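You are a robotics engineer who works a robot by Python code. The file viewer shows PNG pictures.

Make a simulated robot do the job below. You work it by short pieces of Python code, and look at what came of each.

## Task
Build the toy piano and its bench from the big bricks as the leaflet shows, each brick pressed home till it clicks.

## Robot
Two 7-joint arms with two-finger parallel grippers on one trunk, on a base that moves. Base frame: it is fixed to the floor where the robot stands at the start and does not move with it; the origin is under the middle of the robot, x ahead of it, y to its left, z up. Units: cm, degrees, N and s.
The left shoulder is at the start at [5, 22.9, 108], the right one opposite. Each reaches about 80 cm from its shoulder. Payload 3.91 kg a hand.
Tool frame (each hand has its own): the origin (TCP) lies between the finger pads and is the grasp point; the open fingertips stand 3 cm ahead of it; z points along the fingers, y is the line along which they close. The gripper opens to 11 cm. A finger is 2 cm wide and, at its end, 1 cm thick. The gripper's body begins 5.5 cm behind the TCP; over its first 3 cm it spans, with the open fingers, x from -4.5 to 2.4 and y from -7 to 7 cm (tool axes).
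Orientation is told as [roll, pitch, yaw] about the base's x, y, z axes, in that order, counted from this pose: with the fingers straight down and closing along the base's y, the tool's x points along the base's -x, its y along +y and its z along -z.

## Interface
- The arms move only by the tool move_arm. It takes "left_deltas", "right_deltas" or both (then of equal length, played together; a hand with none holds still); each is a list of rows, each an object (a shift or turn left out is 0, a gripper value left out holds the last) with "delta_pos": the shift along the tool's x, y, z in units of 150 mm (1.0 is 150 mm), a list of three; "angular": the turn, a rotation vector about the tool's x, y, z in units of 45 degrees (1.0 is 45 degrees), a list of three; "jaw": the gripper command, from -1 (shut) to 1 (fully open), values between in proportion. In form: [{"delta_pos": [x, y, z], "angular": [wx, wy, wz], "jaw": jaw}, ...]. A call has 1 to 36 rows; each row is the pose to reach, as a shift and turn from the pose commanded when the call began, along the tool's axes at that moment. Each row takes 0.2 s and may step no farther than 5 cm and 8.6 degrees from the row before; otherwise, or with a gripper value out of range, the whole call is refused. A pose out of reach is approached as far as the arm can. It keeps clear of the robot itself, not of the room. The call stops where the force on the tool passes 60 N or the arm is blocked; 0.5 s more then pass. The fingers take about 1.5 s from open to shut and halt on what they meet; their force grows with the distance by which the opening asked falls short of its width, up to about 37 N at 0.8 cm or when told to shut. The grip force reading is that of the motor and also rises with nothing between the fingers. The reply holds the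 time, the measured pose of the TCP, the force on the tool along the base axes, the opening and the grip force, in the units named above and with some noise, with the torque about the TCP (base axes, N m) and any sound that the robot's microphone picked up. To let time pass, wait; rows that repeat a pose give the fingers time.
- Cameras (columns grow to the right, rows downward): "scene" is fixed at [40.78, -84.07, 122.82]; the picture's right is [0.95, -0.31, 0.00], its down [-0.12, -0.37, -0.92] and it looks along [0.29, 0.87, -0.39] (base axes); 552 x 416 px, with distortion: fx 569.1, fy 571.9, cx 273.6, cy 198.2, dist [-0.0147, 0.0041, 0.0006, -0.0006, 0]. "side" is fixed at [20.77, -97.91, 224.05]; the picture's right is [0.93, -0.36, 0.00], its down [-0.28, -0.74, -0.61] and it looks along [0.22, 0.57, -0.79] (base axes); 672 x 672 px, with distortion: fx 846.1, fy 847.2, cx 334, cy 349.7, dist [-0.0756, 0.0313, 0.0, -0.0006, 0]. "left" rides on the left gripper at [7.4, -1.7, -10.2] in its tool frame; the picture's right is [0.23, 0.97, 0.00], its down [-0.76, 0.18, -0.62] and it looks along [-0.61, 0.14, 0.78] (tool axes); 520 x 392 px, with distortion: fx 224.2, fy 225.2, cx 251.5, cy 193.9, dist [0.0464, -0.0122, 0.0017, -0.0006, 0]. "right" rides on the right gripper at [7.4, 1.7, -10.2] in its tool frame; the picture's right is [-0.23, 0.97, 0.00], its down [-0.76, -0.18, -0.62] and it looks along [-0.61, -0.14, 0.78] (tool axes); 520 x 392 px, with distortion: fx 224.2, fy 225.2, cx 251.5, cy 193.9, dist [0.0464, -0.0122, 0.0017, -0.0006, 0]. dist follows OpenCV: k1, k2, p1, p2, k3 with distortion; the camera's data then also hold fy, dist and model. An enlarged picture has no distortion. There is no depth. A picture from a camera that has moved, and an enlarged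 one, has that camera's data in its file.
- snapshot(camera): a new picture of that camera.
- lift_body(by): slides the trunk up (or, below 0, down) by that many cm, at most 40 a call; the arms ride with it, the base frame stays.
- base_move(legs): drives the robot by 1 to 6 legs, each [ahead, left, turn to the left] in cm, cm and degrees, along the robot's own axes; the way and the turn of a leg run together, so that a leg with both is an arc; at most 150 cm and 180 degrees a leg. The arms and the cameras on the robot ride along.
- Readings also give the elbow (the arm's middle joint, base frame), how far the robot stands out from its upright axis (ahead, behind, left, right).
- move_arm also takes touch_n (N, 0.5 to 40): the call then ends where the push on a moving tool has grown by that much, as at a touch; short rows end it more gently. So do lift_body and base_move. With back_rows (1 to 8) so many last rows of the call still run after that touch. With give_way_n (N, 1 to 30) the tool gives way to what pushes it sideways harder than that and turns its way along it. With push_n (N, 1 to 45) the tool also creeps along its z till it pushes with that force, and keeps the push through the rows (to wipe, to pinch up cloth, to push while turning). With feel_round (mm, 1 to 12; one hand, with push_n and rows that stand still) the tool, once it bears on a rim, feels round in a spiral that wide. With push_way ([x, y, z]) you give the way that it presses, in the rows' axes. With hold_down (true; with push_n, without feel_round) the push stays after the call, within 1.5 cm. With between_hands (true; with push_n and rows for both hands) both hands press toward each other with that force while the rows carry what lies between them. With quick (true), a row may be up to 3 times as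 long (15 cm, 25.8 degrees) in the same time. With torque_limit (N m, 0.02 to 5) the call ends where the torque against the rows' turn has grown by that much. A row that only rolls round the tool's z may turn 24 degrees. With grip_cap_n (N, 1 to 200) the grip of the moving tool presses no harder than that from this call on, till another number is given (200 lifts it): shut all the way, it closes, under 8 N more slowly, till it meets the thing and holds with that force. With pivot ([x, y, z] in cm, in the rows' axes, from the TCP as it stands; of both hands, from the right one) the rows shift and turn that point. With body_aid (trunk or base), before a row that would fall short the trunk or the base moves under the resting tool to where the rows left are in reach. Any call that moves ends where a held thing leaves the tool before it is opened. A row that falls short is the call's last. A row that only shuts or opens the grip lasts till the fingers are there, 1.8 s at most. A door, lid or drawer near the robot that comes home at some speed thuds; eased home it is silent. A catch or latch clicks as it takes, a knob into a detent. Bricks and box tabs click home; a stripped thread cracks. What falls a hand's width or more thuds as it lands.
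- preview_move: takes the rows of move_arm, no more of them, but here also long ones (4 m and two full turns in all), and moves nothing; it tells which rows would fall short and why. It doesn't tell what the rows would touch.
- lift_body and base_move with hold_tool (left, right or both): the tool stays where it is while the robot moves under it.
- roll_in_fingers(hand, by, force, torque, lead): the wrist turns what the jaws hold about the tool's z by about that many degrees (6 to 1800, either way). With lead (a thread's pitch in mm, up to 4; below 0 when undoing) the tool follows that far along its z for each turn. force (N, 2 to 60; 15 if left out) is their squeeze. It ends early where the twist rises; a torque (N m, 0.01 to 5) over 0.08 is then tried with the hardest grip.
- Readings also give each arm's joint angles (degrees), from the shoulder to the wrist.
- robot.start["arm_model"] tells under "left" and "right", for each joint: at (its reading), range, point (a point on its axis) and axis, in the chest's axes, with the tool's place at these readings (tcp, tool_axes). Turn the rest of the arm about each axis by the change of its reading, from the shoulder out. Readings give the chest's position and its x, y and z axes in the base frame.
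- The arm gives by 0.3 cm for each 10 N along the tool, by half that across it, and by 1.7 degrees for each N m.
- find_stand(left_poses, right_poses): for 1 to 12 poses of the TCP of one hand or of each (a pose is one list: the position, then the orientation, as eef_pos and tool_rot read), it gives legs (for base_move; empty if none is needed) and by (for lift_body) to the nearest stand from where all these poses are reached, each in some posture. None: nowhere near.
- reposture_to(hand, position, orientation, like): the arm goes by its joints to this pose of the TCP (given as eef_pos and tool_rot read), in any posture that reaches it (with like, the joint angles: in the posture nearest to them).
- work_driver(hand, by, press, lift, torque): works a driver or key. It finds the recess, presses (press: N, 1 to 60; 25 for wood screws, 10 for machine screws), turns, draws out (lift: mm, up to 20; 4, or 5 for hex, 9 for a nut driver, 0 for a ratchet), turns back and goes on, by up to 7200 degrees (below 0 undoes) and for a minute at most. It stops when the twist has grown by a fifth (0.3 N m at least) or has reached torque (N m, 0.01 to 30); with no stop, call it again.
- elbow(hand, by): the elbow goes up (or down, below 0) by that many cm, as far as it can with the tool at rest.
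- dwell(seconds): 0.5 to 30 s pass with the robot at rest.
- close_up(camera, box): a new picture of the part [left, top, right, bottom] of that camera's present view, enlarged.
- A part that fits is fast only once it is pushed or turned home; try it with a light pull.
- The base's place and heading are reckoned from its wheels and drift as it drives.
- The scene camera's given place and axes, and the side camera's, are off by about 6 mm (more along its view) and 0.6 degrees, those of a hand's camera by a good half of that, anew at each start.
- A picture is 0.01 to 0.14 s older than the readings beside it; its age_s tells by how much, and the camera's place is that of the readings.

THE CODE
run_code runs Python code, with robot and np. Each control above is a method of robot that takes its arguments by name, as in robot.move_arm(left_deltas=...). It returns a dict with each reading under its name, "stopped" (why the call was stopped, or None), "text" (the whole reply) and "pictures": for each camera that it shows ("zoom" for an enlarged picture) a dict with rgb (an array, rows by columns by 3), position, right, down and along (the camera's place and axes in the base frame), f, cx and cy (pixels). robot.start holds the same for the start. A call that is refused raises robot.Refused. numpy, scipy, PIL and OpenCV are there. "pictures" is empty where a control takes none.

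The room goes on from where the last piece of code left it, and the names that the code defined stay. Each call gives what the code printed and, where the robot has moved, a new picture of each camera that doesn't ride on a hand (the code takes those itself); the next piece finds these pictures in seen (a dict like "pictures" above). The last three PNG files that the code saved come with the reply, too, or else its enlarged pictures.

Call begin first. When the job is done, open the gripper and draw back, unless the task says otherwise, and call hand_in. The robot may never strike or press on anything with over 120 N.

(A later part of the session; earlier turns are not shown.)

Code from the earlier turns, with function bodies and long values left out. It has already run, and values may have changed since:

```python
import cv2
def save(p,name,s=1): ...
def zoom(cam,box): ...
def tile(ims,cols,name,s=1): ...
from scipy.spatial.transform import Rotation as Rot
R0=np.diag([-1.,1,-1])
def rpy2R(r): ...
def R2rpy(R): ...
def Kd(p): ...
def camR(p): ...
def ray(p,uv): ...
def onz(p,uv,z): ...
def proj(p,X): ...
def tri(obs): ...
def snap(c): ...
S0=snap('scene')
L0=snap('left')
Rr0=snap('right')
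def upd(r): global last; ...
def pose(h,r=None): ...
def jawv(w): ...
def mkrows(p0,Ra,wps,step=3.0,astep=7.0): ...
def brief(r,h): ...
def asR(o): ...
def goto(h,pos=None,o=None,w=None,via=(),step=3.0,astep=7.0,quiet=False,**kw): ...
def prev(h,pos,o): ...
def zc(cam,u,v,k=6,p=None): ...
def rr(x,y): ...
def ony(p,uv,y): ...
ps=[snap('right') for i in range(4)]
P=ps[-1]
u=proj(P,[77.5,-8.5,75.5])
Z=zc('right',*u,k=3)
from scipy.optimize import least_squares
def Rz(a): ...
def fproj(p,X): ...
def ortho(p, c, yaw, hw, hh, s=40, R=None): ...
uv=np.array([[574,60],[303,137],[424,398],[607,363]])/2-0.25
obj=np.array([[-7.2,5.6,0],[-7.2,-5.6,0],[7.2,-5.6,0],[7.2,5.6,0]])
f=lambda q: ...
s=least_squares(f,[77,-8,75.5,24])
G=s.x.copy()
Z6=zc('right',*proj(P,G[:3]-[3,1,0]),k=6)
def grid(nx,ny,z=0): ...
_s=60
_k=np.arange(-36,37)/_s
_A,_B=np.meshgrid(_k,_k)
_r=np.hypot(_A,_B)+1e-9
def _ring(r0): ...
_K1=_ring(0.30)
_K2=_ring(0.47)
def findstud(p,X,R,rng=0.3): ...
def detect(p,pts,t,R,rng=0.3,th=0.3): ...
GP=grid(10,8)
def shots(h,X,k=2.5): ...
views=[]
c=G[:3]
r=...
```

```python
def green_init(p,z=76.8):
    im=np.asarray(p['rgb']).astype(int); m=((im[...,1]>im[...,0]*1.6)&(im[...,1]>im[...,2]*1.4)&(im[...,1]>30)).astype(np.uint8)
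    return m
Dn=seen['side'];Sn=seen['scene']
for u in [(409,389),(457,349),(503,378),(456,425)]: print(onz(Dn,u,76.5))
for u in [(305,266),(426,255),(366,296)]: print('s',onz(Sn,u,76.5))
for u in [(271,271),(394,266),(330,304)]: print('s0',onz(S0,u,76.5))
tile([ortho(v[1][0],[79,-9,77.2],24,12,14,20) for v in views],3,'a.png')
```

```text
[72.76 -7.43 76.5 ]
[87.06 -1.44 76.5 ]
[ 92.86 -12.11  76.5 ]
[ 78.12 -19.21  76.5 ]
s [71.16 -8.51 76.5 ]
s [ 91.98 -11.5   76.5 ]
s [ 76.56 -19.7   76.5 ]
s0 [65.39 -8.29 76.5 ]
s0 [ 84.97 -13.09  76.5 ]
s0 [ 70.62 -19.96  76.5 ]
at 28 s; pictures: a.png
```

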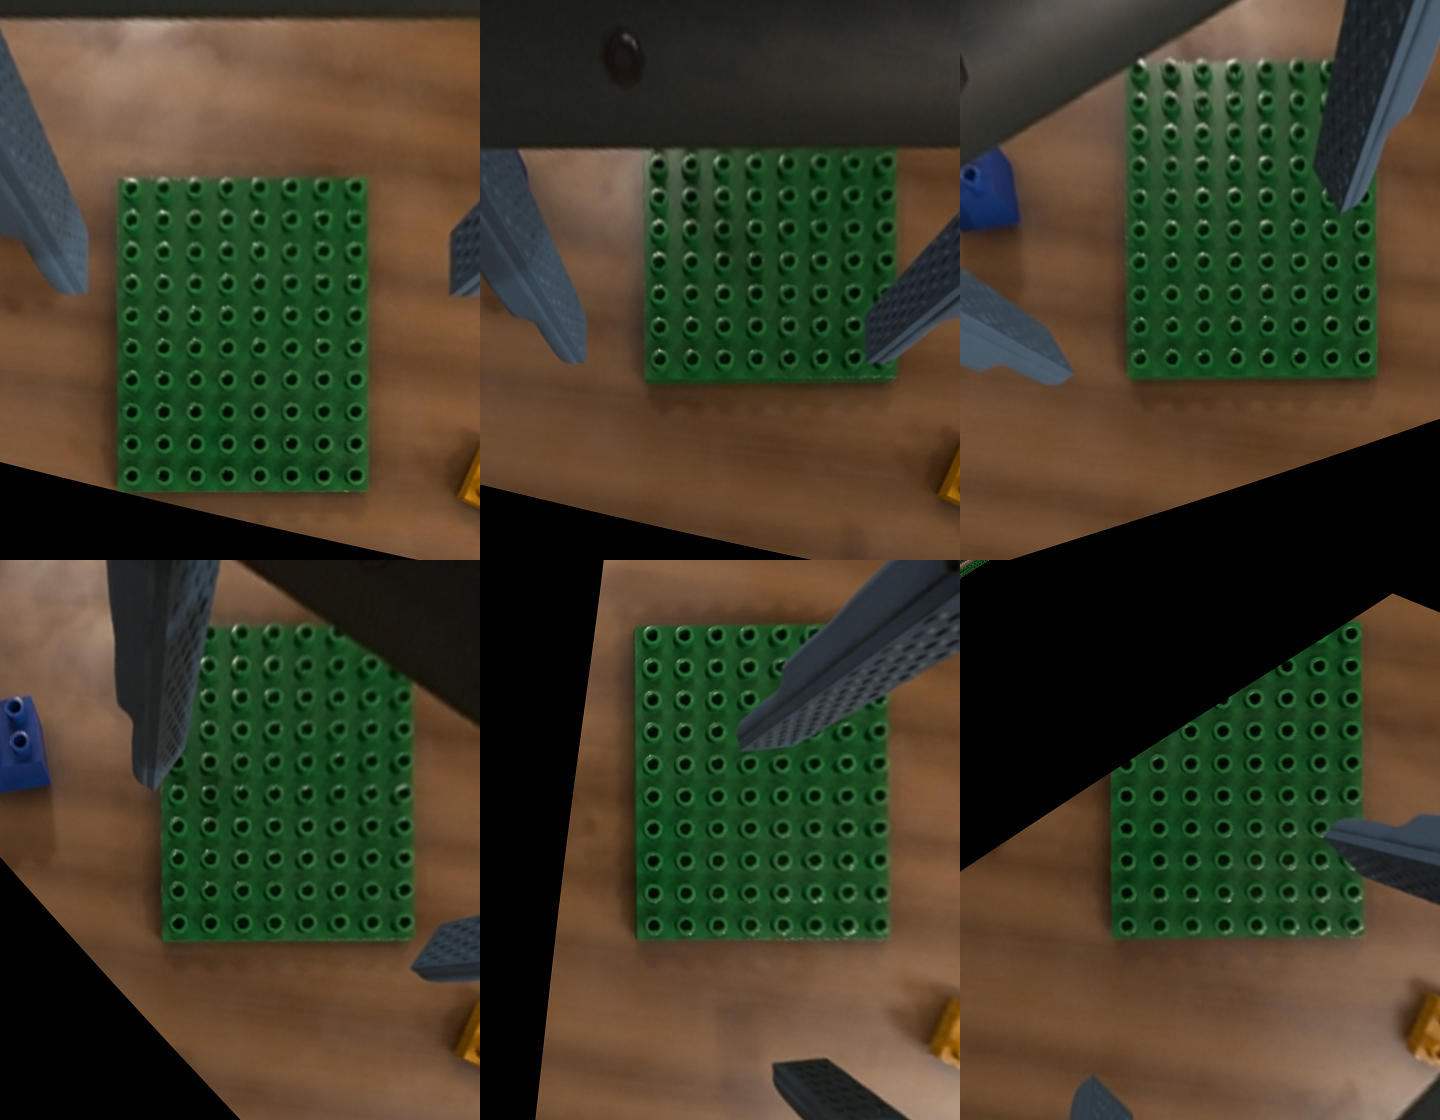

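```python
def corr(p,d):
    q=dict(p); C=camR(p)
    C2=Rot.from_rotvec(np.radians(d[3:6])).as_matrix()@C
    q['position']=np.array(p['position'])+C.T@d[:3]; q['right'],q['down'],q['along']=C2
    return q
def fitlevel(ps,pts,q0,rng=(0.6,0.25),th=0.55,fixz=False,verbose=False):
    q=np.array(q0,float)
    for rg in rng:
        ds=[detect(p,pts,q[:3],Rz(q[3]),rg,th) for p in ps]
        def f(x):
            x=x.copy()
            if fixz: x[2]=q0[2]
            o=[]
            for p,d in zip(ps,ds):
                if d:
                    X=np.array([a[0] for a in d])@Rz(x[3]).T+x[:3]
                    o.append(((fproj(p,X)-np.array([a[1] for a in d]))*np.linalg.norm(X-p['position'],axis=1)[:,None]/p['f']).ravel())
            return np.concatenate(o)
        s=least_squares(f,q,loss='soft_l1',f_scale=0.02);q=s.x.copy()
        if fixz:q[2]=q0[2]
    return q,ds,float(np.sqrt(np.mean(s.fun**2)))
inits=[G]+[np.r_[np.array([79,-9,77.2])+Rz(24)@[a,b,0],24] for a,b in [(3.3,-2.5),(3.3,-2.6),(3.1,-2.45),(3.05,-2.1),(2.95,-1.95)]]
DS=[]
for v,q0 in zip(views,inits):
    q,ds,e=fitlevel(v[1][:1],GP,q0); q2,ds2,e2=fitlevel(v[1][1:],GP,q,rng=(0.25,),th=0.7)
    print(q,len(ds[0]),round(e,3),q2,len(ds2[0]),round(e2,3)); DS.append((ds[0],ds2[0]))
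def calres(x,which,views,DS,sep=True):
    o=[]
    for k,(v,dd) in enumerate(zip(views,DS)):
        q=x[6:10] if (k>0 or not sep) else np.r_[x[10:12],x[8],x[12]]
        p=corr(v[1][which],x[:6]);d=dd[which]
        if not d: continue
        X=np.array([a[0] for a in d])@Rz(q[3]).T+q[:3]
        o.append(((fproj(p,X)-np.array([a[1] for a in d]))*np.linalg.norm(X-p['position'],axis=1)[:,None]/p['f']))
    return o
for which in (0,1):
    s=least_squares(lambda x:np.concatenate(calres(x,which,views,DS)).ravel(),np.r_[np.zeros(6),inits[1],G[:2],G[3]],loss='soft_l1',f_scale=0.02)
    print(which,s.x.round(3).tolist(),np.sqrt(np.mean(s.fun**2)))
    for o in calres(s.x,which,views,DS): print(o.mean(0).round(3).tolist(),o.std(0).round(3).tolist())
```

```text
[ 76.72 -10.2   77.23  24.12] 80 0.007 [ 76.73 -10.17  77.27  24.12] 69 0.006
[ 82.93 -10.02  77.45  24.38] 53 0.008 [ 82.93 -10.    77.48  24.43] 52 0.007
[83.05 -9.99 77.27 24.35] 67 0.01 [83.04 -9.96 77.3  24.4 ] 46 0.007
[ 82.77 -10.01  77.36  24.3 ] 70 0.009 [82.81 -9.99 77.39 24.33] 54 0.004
[82.61 -9.8  77.38 24.32] 66 0.008 [82.64 -9.8  77.43 24.3 ] 50 0.007
[82.55 -9.5  77.38 24.37] 56 0.008 [82.55 -9.51 77.43 24.37] 37 0.006
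0 [0.128, 8.082, -10.15, -0.109, -0.905, 1.22, 82.856, -9.55, 90.276, 25.847, 76.612, -9.824, 25.65] 0.03270263269276572
[-0.0, 0.006] [0.021, 0.024]
[-0.002, -0.048] [0.021, 0.02]
[0.008, 0.019] [0.014, 0.014]
[0.012, -0.001] [0.014, 0.007]
[-0.065, 0.031] [0.028, 0.022]
[0.013, -0.033] [0.009, 0.014]
1 [0.042, 9.271, -11.536, -0.401, -1.12, 1.289, 82.859, -9.527, 92.068, 26.06, 76.589, -9.807, 25.826] 0.025855560241349492
[0.0, 0.005] [0.017, 0.018]
[-0.001, -0.03] [0.017, 0.01]
[0.004, 0.015] [0.012, 0.009]
[0.012, 0.002] [0.009, 0.003]
[-0.045, 0.028] [0.017, 0.018]
[0.015, -0.044] [0.015, 0.013]
at 28 s; pictures: none, as the robot has not moved
```

```python
RT=Rz(16.5)
def uv(X): return RT.T@np.array(X)
def onv(p,px,v):
    d=RT.T@ray(p,px);o=RT.T@np.array(p['position']);return o+d*(v-o[1])/d[1]
for px in [(5,250),(48,222),(45,400),(0,370)]:
    print(px,[onv(Sn,px,v) for v in (-20,-28,-35)])
r=goto('right',[62,-16,94],[0,0,-163.5])
r=goto('right',[60,-16.5,94],Rz(-163.5)@rpy2R([0,-20,0]))
p=snap('right');save({'rgb':np.rot90(p['rgb'],2)},'a.png',2);Pb1=p
r=goto('right',[62,-28,94],Rz(-175)@rpy2R([0,-20,0]))
p=snap('right');save({'rgb':np.rot90(p['rgb'],2)},'b.png',2);Pb2=p
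```

```text
(5, 250) [array([ 23.69, -20.  ,  88.59]), array([ 22.75, -28.  ,  92.38]), array([ 21.93, -35.  ,  95.7 ])]
(48, 222) [array([ 29.39, -20.  ,  90.98]), array([ 27.82, -28.  ,  94.51]), array([ 26.45, -35.  ,  97.59])]
(45, 400) [array([ 24.84, -20.  ,  63.68]), array([ 23.77, -28.  ,  70.23]), array([ 22.84, -35.  ,  75.97])]
(0, 370) [array([ 20.06, -20.  ,  71.34]), array([ 19.52, -28.  ,  77.05]), array([ 19.05, -35.  ,  82.04])]
t=30.2 right pos=[ 61.92 -16.    94.1 ] rot=[   0.2   -0.1 -163.7] F=[0.2 1.1 0.7] T=[ 0.02 -0.01  0.  ] w=11.0 gf=0.1 stop=None {"right joints allow a turn about the tool's z of": [90.0, -250.0]}
t=31.3 right pos=[ 60.1  -16.43  94.2 ] rot=[  -0.1  -19.8 -163.2] F=[-0.2  0.   0.2] T=[-0.01 -0.01 -0.04] w=11.0 gf=0.2 stop=None {"right joints allow a turn about the tool's z of": [100.0, -250.0]}
t=32.6 right pos=[ 61.91 -28.04  93.81] rot=[  -0.3  -19.8 -175. ] F=[0.2 0.1 0. ] T=[-0.01  0.    0.  ] w=11.0 gf=0.0 stop=None {"right joints allow a turn about the tool's z of": [100.0, -240.0]}
at 33 s; pictures: scene, side, a.png, b.png
```

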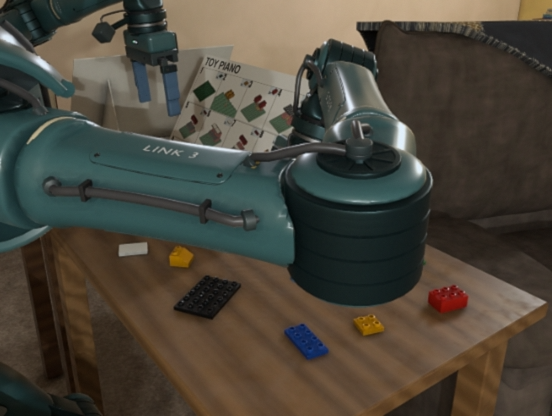

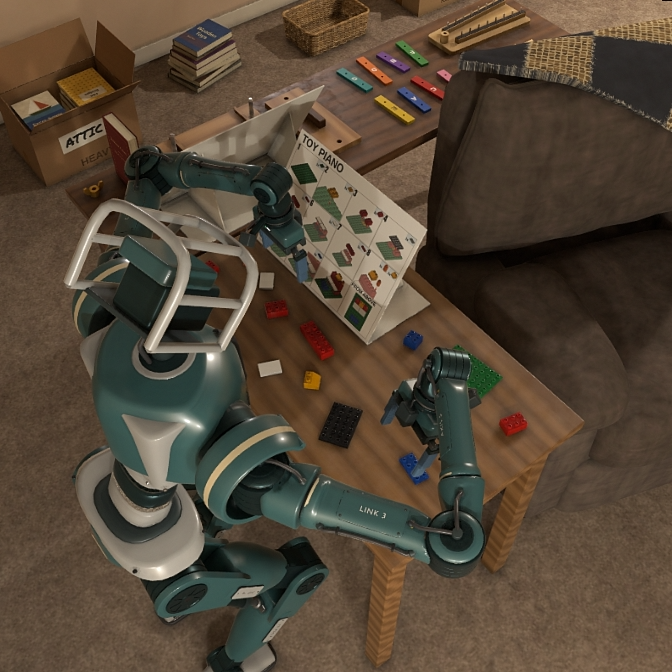

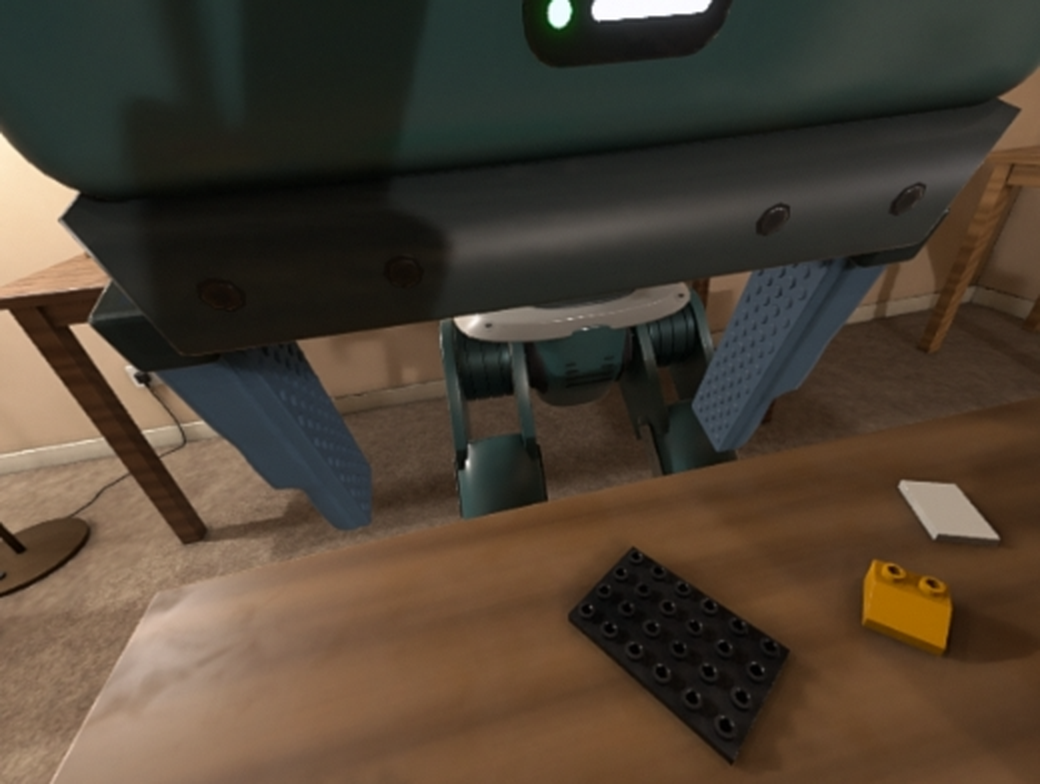

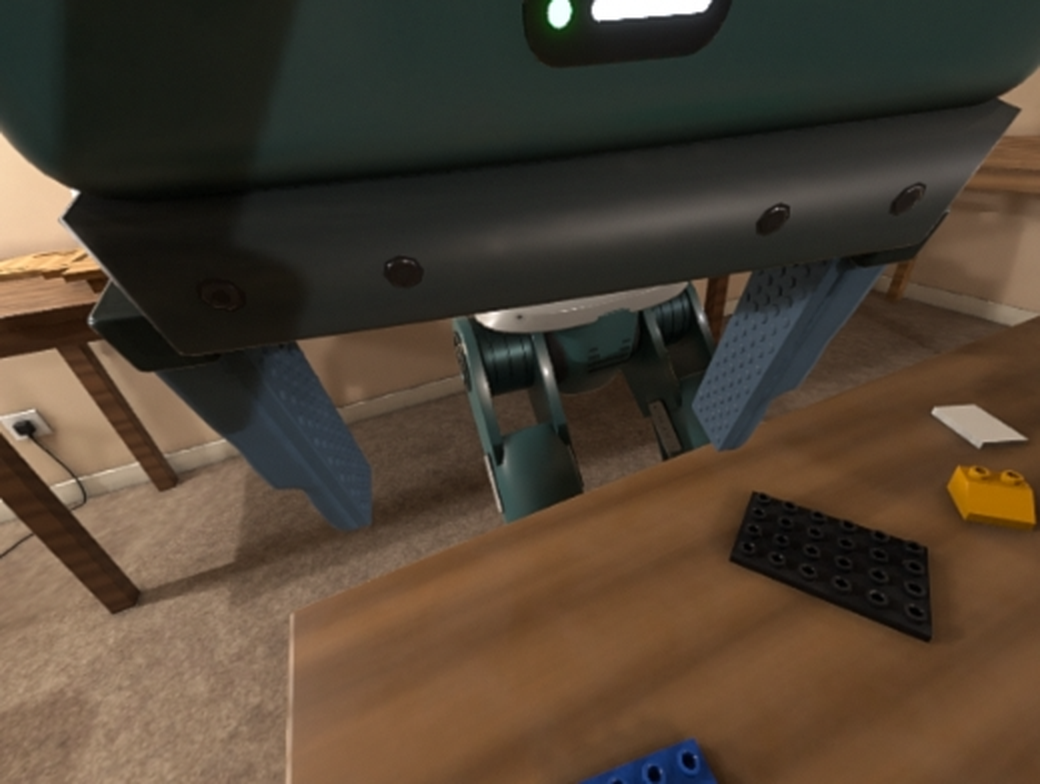

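```python
r=goto('right',[64,-20,94],[0,0,-90])
r=goto('right',[68,-17,92],[0,0,24])
r=upd(robot.base_move(legs=[[8,0,0]]));print(r['robot x, y, heading'],r['stopped'],r['chest position'])
c=np.array([82.8,-9.8,77.35])
views2=[]
for d,o in [([0,0,86],Rz(24)@rpy2R([0,0,0])),([-3,0,85],Rz(24)@rpy2R([0,-18,0])),([3,0,87],Rz(24)@rpy2R([0,15,0])),([0,-2,87],Rz(24)@rpy2R([18,0,0])),([0,2,87],Rz(24)@rpy2R([-18,0,0])),([0,0,85],Rz(-30)@R0),([0,0,85],Rz(-90)@R0)]:
    r=goto('right',[c[0]+d[0],c[1]+d[1],d[2]],o); r=upd(robot.dwell(seconds=0.5))
    views2.append((r,shots('right',c)))
tile([v[1][0] for v in views2],4,'a.png',0.8)
```

```text
t=35.8 right pos=[ 64.1  -19.79  93.98] rot=[ -0.3  -0.6 -90.2] F=[ 0.3 -0.5 -0.3] T=[0.05 0.01 0.04] w=11.0 gf=0.0 stop=None {"right joints allow a turn about the tool's z of": [170.0, -170.0]}
t=40.0 right pos=[ 67.86 -17.18  92.04] rot=[ 0.3 -0.1 24.1] F=[-0.5  0.  -0.1] T=[-0.01 -0.01  0.  ] w=11.0 gf=0.1 stop=None {"right joints allow a turn about the tool's z of": [290.0, -50.0]}
[29.16, -11.85, 16.5] None [29.29, -12.2, 108.93]
t=42.6 right pos=[82.82 -9.91 85.89] rot=[ 0.  -0.1 24.1] F=[-0.7 -0.7  0. ] T=[ 0.02 -0.01 -0.01] w=11.0 gf=0.0 stop=None {"right joints allow a turn about the tool's z of": [310.0, -40.0]}
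t=44.0 right pos=[79.75 -9.55 85.27] rot=[  0.1 -18.   23.9] F=[-0.4  0.5  0. ] T=[-0.01  0.04 -0.04] w=11.0 gf=0.0 stop=None {"right joints allow a turn about the tool's z of": [320.0, -60.0]}
t=46.0 right pos=[ 85.58 -10.05  86.82] rot=[ 0.1 15.  24.1] F=[ 0.3  0.1 -0.8] T=[-0.02  0.01  0.01] w=11.0 gf=0.0 stop=None {"right joints allow a turn about the tool's z of": [320.0, -20.0]}
t=47.7 right pos=[ 82.67 -11.73  87.08] rot=[18.   0.2 23.8] F=[-0.5  0.3  0.2] T=[-0.01  0.   -0.01] w=11.0 gf=0.1 stop=None {"right joints allow a turn about the tool's z of": [310.0, -30.0]}
t=49.8 right pos=[82.94 -8.02 86.88] rot=[-17.9  -0.4  24.1] F=[ 0.2  0.7 -0.7] T=[0.02 0.04 0.03] w=11.0 gf=0.1 stop=None {"right joints allow a turn about the tool's z of": [300.0, -40.0]}
t=52.5 right pos=[82.7  -9.78 84.97] rot=[  0.    0.1 -30.4] F=[-0.5  0.   0.5] T=[-0.01  0.    0.  ] w=11.0 gf=0.0 stop=None {"right joints allow a turn about the tool's z of": [260.0, -90.0]}
t=55.1 right pos=[82.79 -9.56 85.1 ] rot=[ -0.1  -0.2 -90.3] F=[-0.5 -0.4  1.1] T=[-0.03  0.02  0.02] w=11.0 gf=0.0 stop=None {"right joints allow a turn about the tool's z of": [200.0, -150.0]}
at 56 s; pictures: scene, side, a.png
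```

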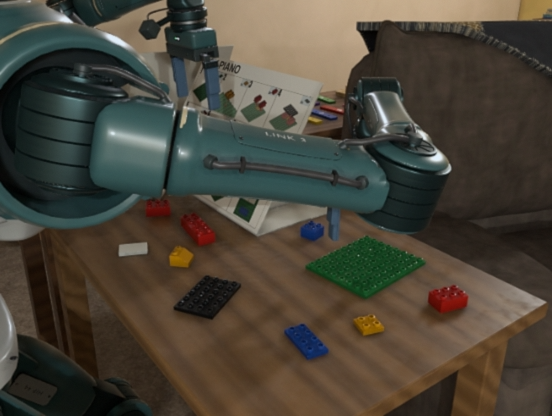

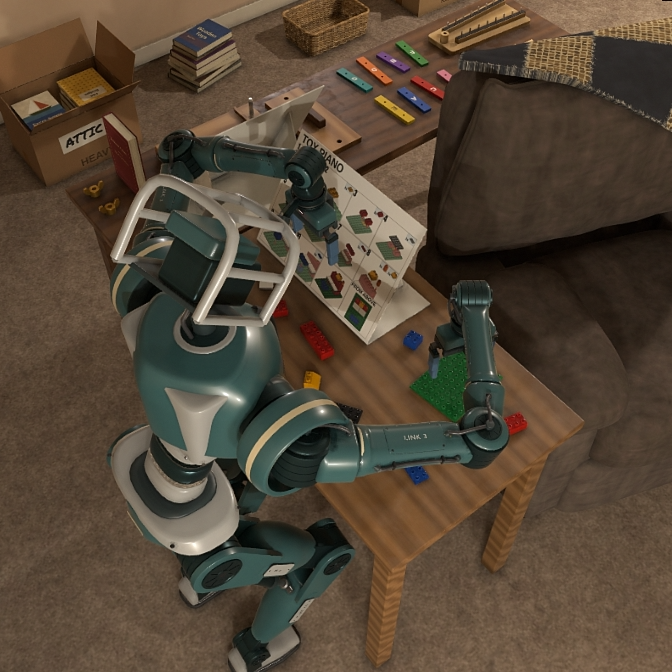

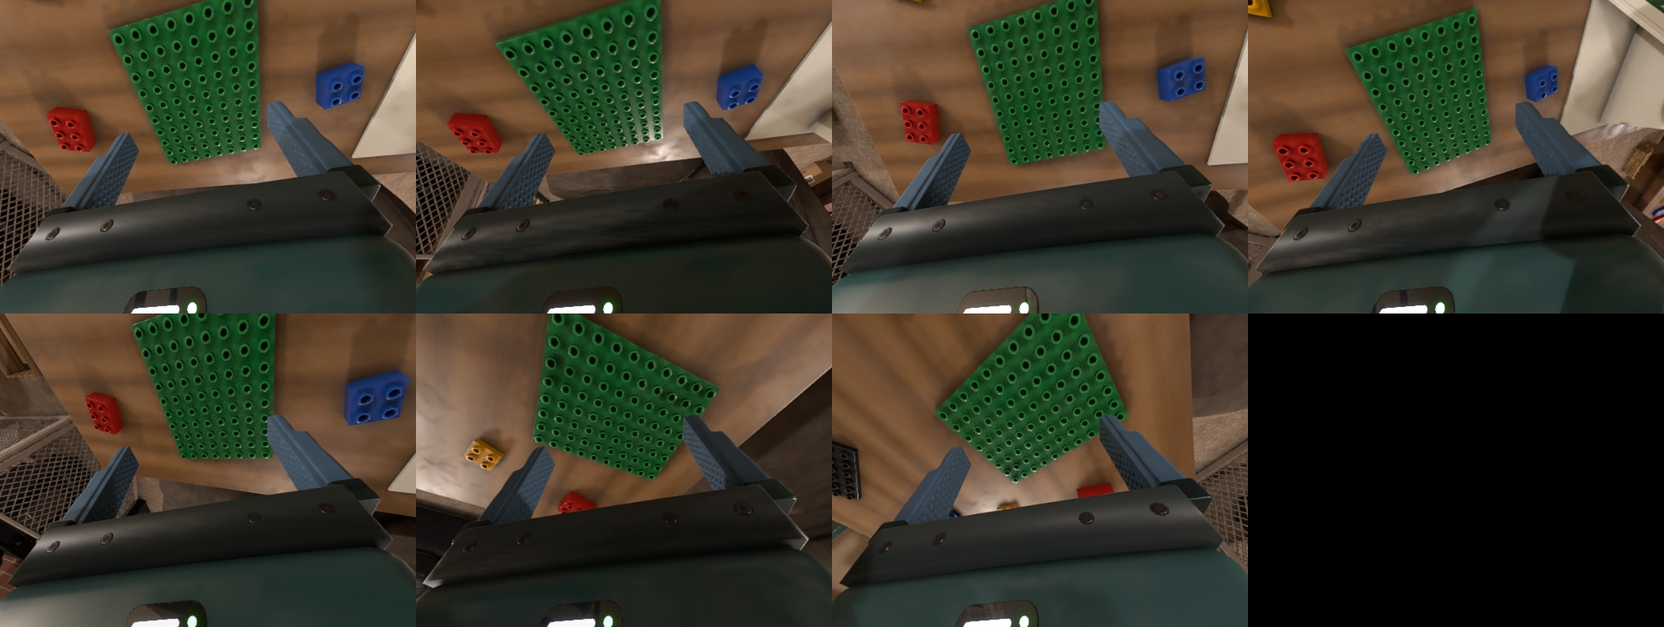

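```python
DS2=[]
for v in views2:
    q,ds,e=fitlevel(v[1][:1],GP,[82.8,-9.8,77.35,24.3],rng=(0.7,0.3)); q2,ds2,e2=fitlevel(v[1][1:],GP,q,rng=(0.25,),th=0.7)
    print(q,len(ds[0]),round(e,3),q2,len(ds2[0]),round(e2,3)); DS2.append((ds[0],ds2[0]))
CAL={}
for which in (0,1):
    s=least_squares(lambda x:np.concatenate(calres(x,which,views2,DS2,False)).ravel(),np.r_[np.zeros(6),82.8,-9.8,77.35,24.3],loss='soft_l1',f_scale=0.05)
    print(which,s.x.round(3).tolist(),np.sqrt(np.mean(s.fun**2)))
    for o in calres(s.x,which,views2,DS2,False): print(o.mean(0).round(3).tolist(),o.std(0).round(3).tolist())
    CAL[which]=s.x
# nominal mount
ms=[];Cs=[]
for r,(p,z) in views+views2:
    t,R=pose('right',r); ms.append(R.T@(p['position']-t)); Cs.append(camR(p)@R)
print(np.mean(ms,0).round(3).tolist(),np.std(ms,0).round(3).tolist());print(np.mean(Cs,0).round(4).tolist(),np.std(Cs,0).max())
```

```text
[ 82.9  -10.06  77.39  24.42] 78 0.007 [ 82.91 -10.03  77.44  24.44] 66 0.006
[ 82.77 -10.05  77.31  24.31] 76 0.01 [ 82.76 -10.03  77.36  24.32] 68 0.01
[ 83.02 -10.11  77.45  24.4 ] 77 0.008 [ 83.04 -10.08  77.49  24.42] 63 0.005
[83.01 -9.98 77.37 24.3 ] 80 0.007 [83.03 -9.96 77.42 24.29] 68 0.005
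[82.9  -9.99 77.6  24.45] 74 0.012 [82.9  -9.96 77.64 24.48] 66 0.01
[82.66 -9.91 77.39 24.37] 78 0.01 [82.68 -9.9  77.43 24.38] 65 0.007
[82.58 -9.63 77.38 24.43] 76 0.011 [82.59 -9.65 77.41 24.44] 62 0.01
0 [0.333, 0.258, 0.209, -0.952, 0.254, -0.729, 82.897, -9.724, 77.23, 23.631] 0.0639219790884722
[0.014, 0.045] [0.019, 0.016]
[-0.019, 0.154] [0.027, 0.025]
[0.097, -0.025] [0.019, 0.017]
[-0.096, -0.049] [0.017, 0.034]
[0.017, -0.039] [0.029, 0.024]
[-0.019, 0.011] [0.02, 0.017]
[0.007, -0.012] [0.01, 0.021]
1 [0.362, 0.234, 0.197, -0.949, 0.344, -0.595, 82.9, -9.715, 77.239, 23.726] 0.06300818160314874
[0.012, 0.047] [0.015, 0.011]
[-0.016, 0.159] [0.022, 0.02]
[0.093, -0.027] [0.017, 0.014]
[-0.09, -0.048] [0.013, 0.024]
[0.019, -0.036] [0.029, 0.023]
[-0.017, 0.013] [0.014, 0.012]
[0.006, -0.016] [0.006, 0.014]
[7.466, 1.713, -10.263] [0.145, 0.07, 0.108]
[[-0.2269, 0.9739, 0.0004], [-0.7619, -0.1773, -0.6229], [-0.6066, -0.1417, 0.7823]] 0.001374031203225584
at 56 s; pictures: none, as the robot has not moved
```

```python
MC=np.mean(Cs,0);U_,_,V_=np.linalg.svd(MC);MC=U_@V_
MP=np.array([7.4,1.7,-10.2])
def fromtool(p,t,R):
    q=dict(p);q['position']=t+R@MP;q['right'],q['down'],q['along']=MC@R.T;return q
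def toolof(p):
    R=camR(p).T@MC;U_,_,V_=np.linalg.svd(R);R=U_@V_;return np.array(p['position'])-R@MP,R
for r,(p,z) in views+views2:
    t,R=pose('right',r);t2,R2=toolof(p);print(t,t2,t2-t,R2rpy(R),R2rpy(R2))
views2b=[(r,[fromtool(p,*pose('right',r)) for p in ps]) for r,ps in views2]
s=least_squares(lambda x:np.concatenate(calres(x,1,views2b,DS2,False)).ravel(),np.r_[np.zeros(6),82.8,-9.8,77.35,24.3],loss='soft_l1',f_scale=0.05)
print(s.x.round(3).tolist(),np.sqrt(np.mean(s.fun**2)))
def fit6(ps,ds,t0,Ra):
    def f(x):
        R=Rot.from_rotvec(x[3:]).as_matrix()@Ra;o=[]
        for p,d in zip(ps,ds):
            if d:
                X=np.array([a[0] for a in d])@R.T+x[:3]
                o.append(((fproj(p,X)-np.array([a[1] for a in d]))*np.linalg.norm(X-p['position'],axis=1)[:,None]/p['f']).ravel())
        return np.concatenate(o)
    s=least_squares(f,np.r_[t0,0,0,0],loss='soft_l1',f_scale=0.02)
    return s.x[:3],Rot.from_rotvec(s.x[3:]).as_matrix()@Ra,np.sqrt(np.mean(s.fun**2))
for (r,ps),dd in zip(views+views2,DS+DS2):
    for w in (0,1):
        t,R,e=fit6([ps[w]],[dd[w]],[82.8,-9.8,77.3],Rz(24))
        tt,Rt=toolof(ps[w])
        print(t,Rot.from_matrix(R).as_euler('xyz',degrees=True),round(e,4),end=' | ')
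    print()
```

```text
[ 76.01 -10.21  87.94] [ 75.71 -10.18  87.87] [-0.3   0.03 -0.07] [-0.2  0.1 23.8] [-0.17  0.19 23.86]
[ 74.62 -10.42  83.11] [ 74.54 -10.38  83.11] [-0.08  0.04  0.  ] [ 0.1 -0.2 24.2] [ 0.19 -0.15 24.4 ]
[76.94 -9.98 84.95] [ 76.89 -10.02  84.86] [-0.05 -0.04 -0.09] [ 0.1  0.3 55.3] [ 0.1   0.4  55.34]
[ 76.81 -10.47  84.95] [ 76.88 -10.34  84.89] [ 0.07  0.13 -0.06] [  0.    0.  -10.4] [  0.05  -0.09 -10.41]
[ 76.86 -10.05  85.04] [ 76.94 -10.12  85.06] [ 0.08 -0.07  0.02] [  0.   -0.2 -59.8] [  0.01  -0.17 -59.89]
[ 75.89 -10.31  85.77] [ 75.8  -10.36  86.03] [-0.09 -0.05  0.26] [  -0.2    0.3 -109.9] [  -0.21    0.34 -110.01]
[82.8  -9.88 85.87] [82.64 -9.95 86.01] [-0.16 -0.07  0.14] [ 0.  -0.2 24. ] [-0.06 -0.18 24.07]
[79.77 -9.55 85.25] [79.59 -9.74 85.19] [-0.18 -0.19 -0.06] [  0.2 -17.7  23.9] [  0.23 -17.9   23.91]
[ 85.86 -10.07  86.97] [ 85.67 -10.19  87.08] [-0.19 -0.12  0.11] [-0.2 14.7 24. ] [-0.2  14.73 23.99]
[ 82.66 -11.72  87.06] [ 82.61 -11.72  87.17] [-0.05 -0.    0.11] [17.8  0.4 23.8] [17.87  0.38 23.66]
[82.93 -7.98 86.9 ] [82.74 -7.95 87.13] [-0.19  0.03  0.23] [-17.7  -0.5  24.2] [-17.84  -0.44  24.16]
[82.72 -9.74 84.96] [82.65 -9.78 85.1 ] [-0.07 -0.04  0.14] [ -0.3   0.1 -30. ] [ -0.38   0.04 -30.02]
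[82.79 -9.56 85.1 ] [82.74 -9.78 85.16] [-0.05 -0.22  0.06] [ -0.1  -0.2 -90. ] [ -0.1   -0.22 -89.99]
[0.375, 0.192, 0.073, -0.6, -0.056, -0.101, 83.029, -9.555, 77.243, 24.363] 0.05505256405995505
[ 76.72 -10.2   77.21] [-0.05 -0.19 24.12] 0.0059 | [ 76.73 -10.17  77.24] [-0.06 -0.3  24.13] 0.0019 | 
[ 82.94 -10.02  77.44] [-0.11 -0.14 24.35] 0.007 | [82.95 -9.99 77.47] [-0.09 -0.3  24.42] 0.0023 | 
[83.06 -9.98 77.25] [-0.12 -0.25 24.34] 0.0072 | [83.05 -9.95 77.29] [ 0.08 -0.38 24.42] 0.0017 | 
[ 82.77 -10.01  77.37] [-0.03  0.12 24.28] 0.0086 | [ 82.81 -10.    77.38] [-0.18 -0.03 24.3 ] 0.0021 | 
[82.62 -9.79 77.38] [-0.09  0.18 24.27] 0.0061 | [82.64 -9.81 77.39] [-0.33  0.27 24.25] 0.0019 | 
[82.55 -9.5  77.38] [ 0.02  0.29 24.33] 0.0052 | [82.55 -9.52 77.39] [-0.01  0.52 24.31] 0.002 | 
[ 82.9  -10.06  77.38] [-0.13 -0.15 24.41] 0.0061 | [ 82.92 -10.03  77.41] [-0.13 -0.25 24.43] 0.0016 | 
[ 82.78 -10.05  77.3 ] [ 0.02 -0.2  24.34] 0.0073 | [ 82.79 -10.03  77.33] [ 0.01 -0.33 24.36] 0.0025 | 
[ 83.02 -10.11  77.45] [-0.24 -0.23 24.4 ] 0.0062 | [ 83.04 -10.08  77.48] [-0.26 -0.3  24.41] 0.0021 | 
[83.01 -9.98 77.37] [-0.1  -0.09 24.28] 0.0064 | [83.03 -9.96 77.4 ] [-0.17 -0.21 24.26] 0.0017 | 
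[82.91 -9.99 77.58] [-0.36 -0.25 24.43] 0.0075 | [82.92 -9.96 77.61] [-0.26 -0.37 24.5 ] 0.0026 | 
[82.66 -9.91 77.39] [-0.23  0.22 24.31] 0.0078 | [82.69 -9.9  77.41] [-0.38  0.07 24.33] 0.0024 | 
[82.58 -9.63 77.37] [-0.08  0.38 24.37] 0.007 | [82.59 -9.65 77.39] [-0.24  0.42 24.38] 0.0024 |
at 56 s; pictures: none, as the robot has not moved
```

```python
obsC=[]
for gi,(vs,dss) in enumerate([(views[1:],DS[1:]),(views2,DS2)]):
    for (r,ps),dd in zip(vs,dss):
        p=ps[1]
        t,R,e=fit6([p],[dd[1]],[82.8,-9.8,77.3],Rz(24))
        C=camR(p); tc=C@(t-p['position']); Rc=C@R
        t1,R1=pose('right',r);t2,R2=toolof(p)
        obsC.append((gi,tc,Rc,(t1+t2)/2,R2))
def hres(x):
    C=Rot.from_rotvec(np.radians(x[3:6])).as_matrix()@MC; m=MP+x[:3];o=[]
    for gi,tc,Rc,t,R in obsC:
        q=x[6+4*gi:10+4*gi]
        tw=t+R@(m+C.T@tc);Rw=R@C.T@Rc
        o.append(np.r_[(tw-q[:3])/0.07,np.degrees(Rot.from_matrix(Rw@Rz(q[3]).T).as_rotvec())/0.08])
    return np.r_[np.ravel(o),x[:3]/0.3,x[3:6]/0.35]
s=least_squares(hres,np.r_[np.zeros(6),82.8,-9.8,77.35,24.3,82.8,-9.8,77.35,24.3])
print(s.x.round(3).tolist(),np.sqrt(np.diag(np.linalg.inv(s.jac.T@s.jac))).round(2));print(s.fun[:-6].reshape(-1,6))
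MOUNT={'right':(MP+s.x[:3],Rot.from_rotvec(np.radians(s.x[3:6])).as_matrix()@MC)}
t,R=pose('left',robot.start)
MOUNT['left']=(np.array([7.4,-1.7,-10.2]),camR(L0)@R)
cur={h:pose(h) for h in('left','right')}
def attach(p,h,T=None):
    t,R=T or cur[h];q=dict(p);m,C=MOUNT[h];q['position']=t+R@m;q['right'],q['down'],q['along']=C@R.T;return q
def pic(h): return attach(snap(h),h)
def zat(h,X,k=4):
    p=attach(Rr0 if h=='right' else L0,h); return attach(zc(h,*fproj(p,X),k=k),h)
def draw(p,polys,s=2,col=(255,0,255)):
    im=cv2.resize(np.asarray(p['rgb']).astype(np.uint8),None,fx=s,fy=s,interpolation=cv2.INTER_CUBIC)
    for X in polys:
        u=(fproj(p,np.array(X,float))+0.5)*s-0.5
        cv2.polylines(im,[np.round(u*16).astype(np.int32)],True,col,1,cv2.LINE_AA,4)
    return im
def fingers(h,w):
    t,R=cur[h];o=[]
    for sg in(1,-1):
        o.append(np.array([[1,sg*w/2,3],[-1,sg*w/2,3],[-1,sg*w/2,0],[1,sg*w/2,0]])@R.T+t)
        o.append(np.array([[1,sg*w/2,3],[-1,sg*w/2,3],[-1,sg*(w/2+1),3],[1,sg*(w/2+1),3]])@R.T+t)
    return o
def go(h,pos=None,o=None,w=None,via=(),step=3.0,astep=7.0,quiet=False,hold=0,**kw):
    p0,Ra=cur[h]
    R1=Ra if o is None else asR(o); p1=p0 if pos is None else np.array(pos,float)
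    rows=mkrows(p0,Ra,[(v[0],asR(v[1])) for v in via]+[(p1,R1)],step,astep)
    rows+= [dict(rows[-1]) for _ in range(hold)]
    assert len(rows)<=36,len(rows)
    if w is not None:
        for x in rows: x['jaw']=jawv(w)
    r=upd(robot.move_arm(**{h+'_deltas':rows},**kw))
    pm,Rm=pose(h)
    dev=np.linalg.norm(pm-p1)
    if r['stopped'] or 'push_n' in kw or dev>1.0: cur[h]=(pm,Rm)
    else: cur[h]=(p1,R1)
    if not quiet or r['stopped'] or dev>0.5: brief(r,h)
    return r
def brief(r,h):
    s=f"t={r['time_s']} {h} pos={np.array(r[h+'_eef_pos'])} rot={np.array(r[h+'_tool_rot'])} F={np.array(r[h+'_contact_force'])} T={np.array(r[h+'_torque'])} w={r[h+'_gripper_width']} gf={r[h+'_gripper_force']} stop={r['stopped']}"
    ex={k:v for k,v in r.items() if k not in robot.start and 'joints allow' not in k}
    print(s,ex if ex else '')
def tl(h,x): return cur[h][0]+cur[h][1]@np.array(x,float)
r=go('right',[75,-20,85],[0,0,0],w=3.2,hold=3)
w=r['right_gripper_width']
z1=zat('right',tl('right',[0,0,2.3]),k=4)
tile([draw(z1,fingers('right',w)),draw(z1,[])],1,'a.png')
```

```text
[-0.162, 0.224, 0.062, -0.341, -0.297, 0.171, 82.901, -9.657, 77.25, 24.658, 82.947, -9.643, 77.276, 24.694] [0.03 0.03 0.11 0.02 0.08 0.1  0.03 0.04 0.11 0.13 0.03 0.03 0.11 0.13]
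[[ 0.53  0.27  0.89  1.23  0.64  1.06]
 [-0.76  0.14 -0.74  1.21  0.3   0.94]
 [ 0.14 -0.87  0.42  1.3   2.01 -0.54]
 [ 0.34  0.11  0.33 -0.61  1.1  -1.11]
 [-0.26  0.35 -0.9  -0.1   2.21 -0.36]
 [-0.3  -0.32 -0.57  0.53  0.9   0.71]
 [-1.39  0.82 -0.06  1.35  0.17  0.4 ]
 [ 1.13 -0.81  0.48  0.22  0.12 -0.35]
 [ 0.46  0.67  0.89  0.46 -0.03 -0.55]
 [ 0.08 -0.71  0.32 -0.78 -0.16  0.24]
 [ 0.08  0.05 -0.68 -0.58  0.91 -0.54]
 [-0.05  0.3  -0.39 -1.11  1.11  0.09]]
t=58.8 right pos=[ 74.95 -20.15  84.93] rot=[ 0.4 -0.3 -0.2] F=[ 0.4  0.4 -0.4] T=[-0.02  0.02  0.04] w=3.2 gf=0.0 stop=None {'left_mean force': [-0.13, 0.09, 0.01], 'right_mean force': [-0.02, -0.12, 0.22]}
at 59 s; pictures: scene, side, a.png
```

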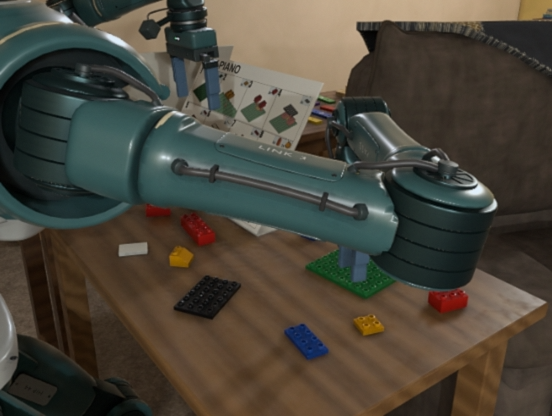

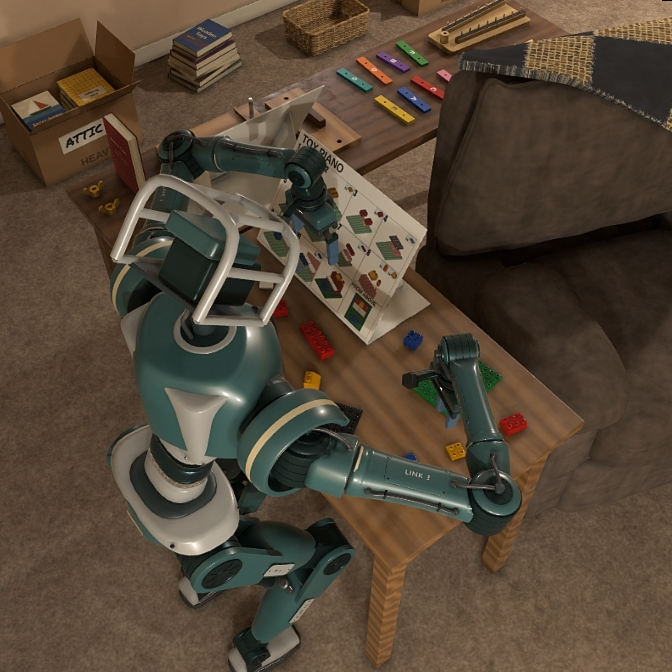

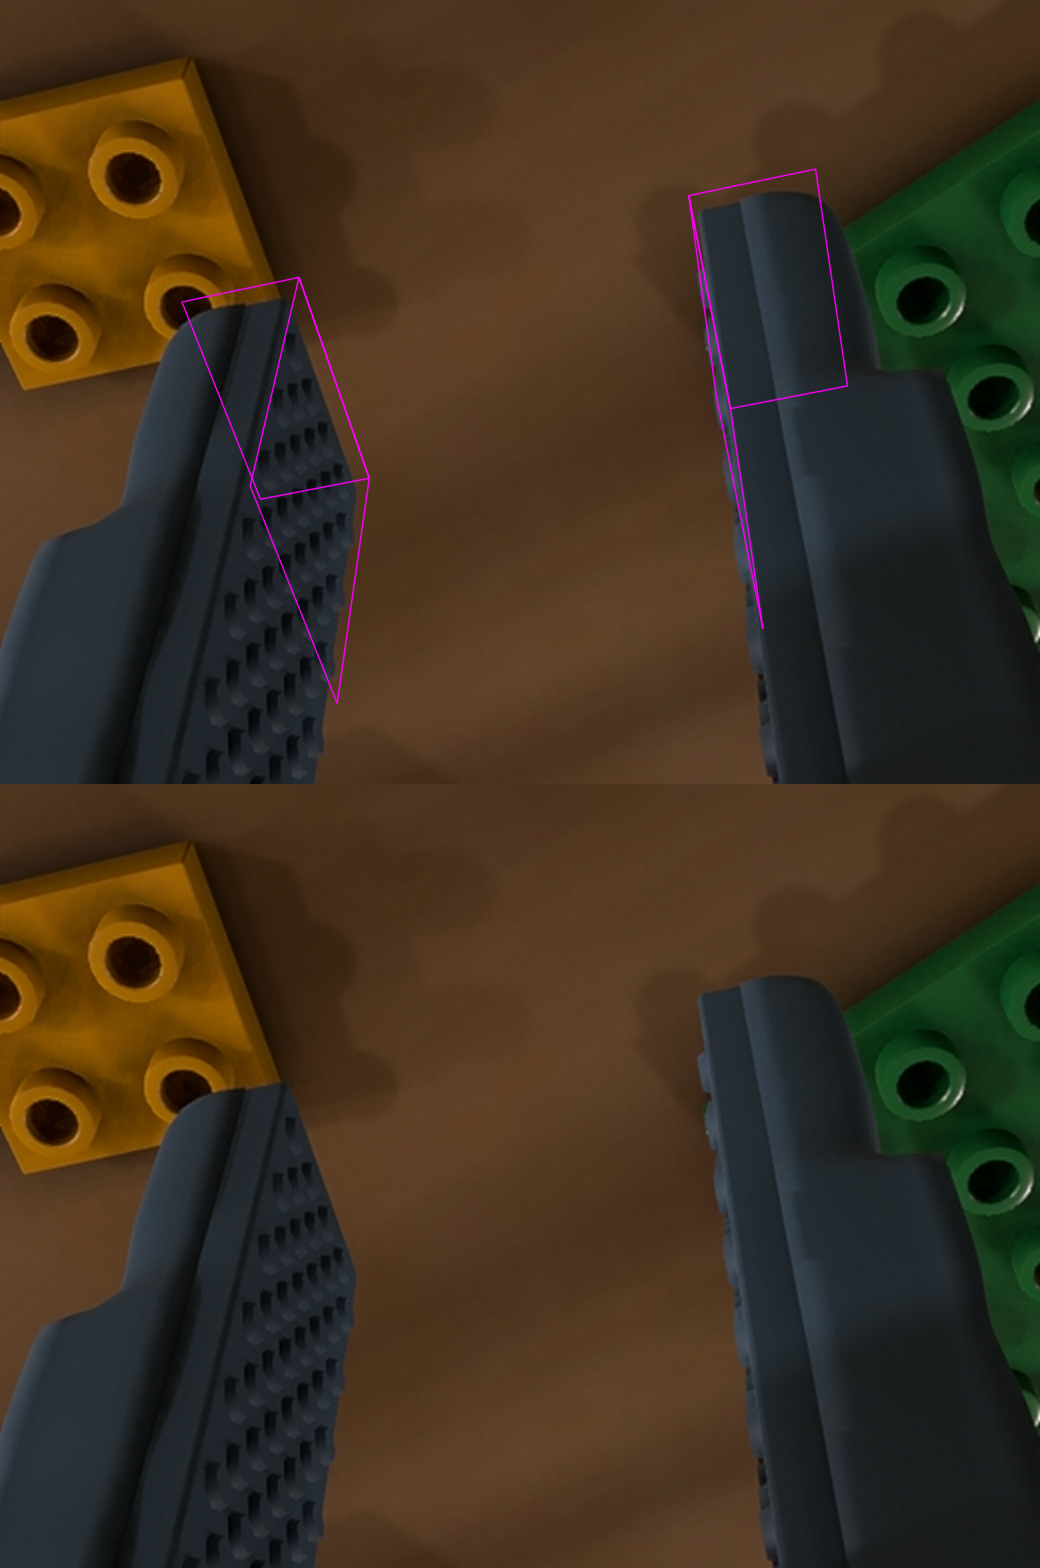

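```python
r=go('right',[69,-18,80.5],[0,0,0],hold=1)
p=pic('right');save(p,'a.png',2)
r=go('right',[69,-18,78.3],step=0.12,touch_n=2); print(r['text'])
r=upd(robot.dwell(seconds=0.6));brief(r,'right')
tz=r['right_eef_pos'][2]
zt=zat('right',tl('right',[0,0,2.5]),k=4)
save({'rgb':draw(zt,fingers('right',3.2))},'b.png')
r=go('right',[73,-25,84],[0,0,0],via=[([69,-18,82],[0,0,0])],w=6,hold=2)
p=pic('right');save(p,'c.png',2)
```

```text
t=60.2 right pos=[ 69.   -18.04  80.58] rot=[ 0.4 -0.3 -0.2] F=[ 0.2 -0.1  0.4] T=[ 0.03 -0.02 -0.01] w=3.2 gf=0.0 stop=None 
t=63.6 right pos=[ 69.1  -17.97  78.96] rot=[ 0.3 -0.2 -0.1] F=[0.4 0.5 0.1] T=[-0.02  0.   -0.04] w=3.2 gf=0.2 stop=stopped in row 15 (right hand): the force on the tool changed by as much as was asked; the commanded pose now lies on the row's line, as far along as the tool got {'stopped in row 15 (right hand)': "the force on the tool changed by as much as was asked; the commanded pose now lies on the row's line, as far along as the tool got"}
time_s: 63.6
left_eef_pos: [61.11, 18.33, 101.8]
left_tool_rot: [0.3, -5.0, 17.0]
left_contact_force: [0.1, 0.2, -0.7]
left_torque: [-0.01, 0.05, 0.0]
left_gripper_width: 10.99
left_gripper_force: 0.2
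left_joint angles: [98.2, 51.7, -76.0, 118.3, 99.6, -103.8, 68.2]
left_elbow: [40.14, 39.37, 112.2]
right_eef_pos: [69.1, -17.97, 78.96]
right_tool_rot: [0.3, -0.2, -0.1]
right_contact_force: [0.4, 0.5, 0.1]
right_torque: [-0.02, 0.0, -0.04]
right_gripper_width: 3.2
right_gripper_force: 0.2
right_joint angles: [66.7, 49.1, -85.5, 121.1, -110.1, 86.2, -91.2]
right_elbow: [66.18, -48.13, 100.32]
right joints allow a turn about the tool's z of: [280.0, -80.0]
trunk travel left (down, up): [-31.0, 19.3]
robot x, y, heading: [29.2, -11.84, 16.5]
stands out: [43.1, 29.5, 52.4, 51.1]
chest position: [29.29, -12.2, 108.93]
chest axes: [[0.9576, 0.2882, 0.0], [-0.2882, 0.9576, 0.0], [-0.0001, 0.0, 1.0]]
stopped in row 15 (right hand): the force on the tool changed by as much as was asked; the commanded pose now lies on the row's line, as far along as the tool got
t=64.2 right pos=[ 69.1  -17.97  78.96] rot=[ 0.4 -0.2 -0.1] F=[ 0.1 -0.1 -0.1] T=[0.02 0.03 0.04] w=3.2 gf=0.0 stop=None {'left_mean force': [-0.09, 0.13, 0.24], 'right_mean force': [0.21, 0.15, -0.09]}
t=66.5 right pos=[ 72.96 -25.07  84.08] rot=[ 0.  -0.1 -0.1] F=[-0.3  0.1 -0.4] T=[ 0.01 -0.03  0.06] w=5.98 gf=0.0 stop=None {'left_mean force': [-0.05, -0.05, 0.13], 'right_mean force': [0.1, -0.1, -0.08]}
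at 67 s; pictures: scene, side, a.png, b.png, c.png
```

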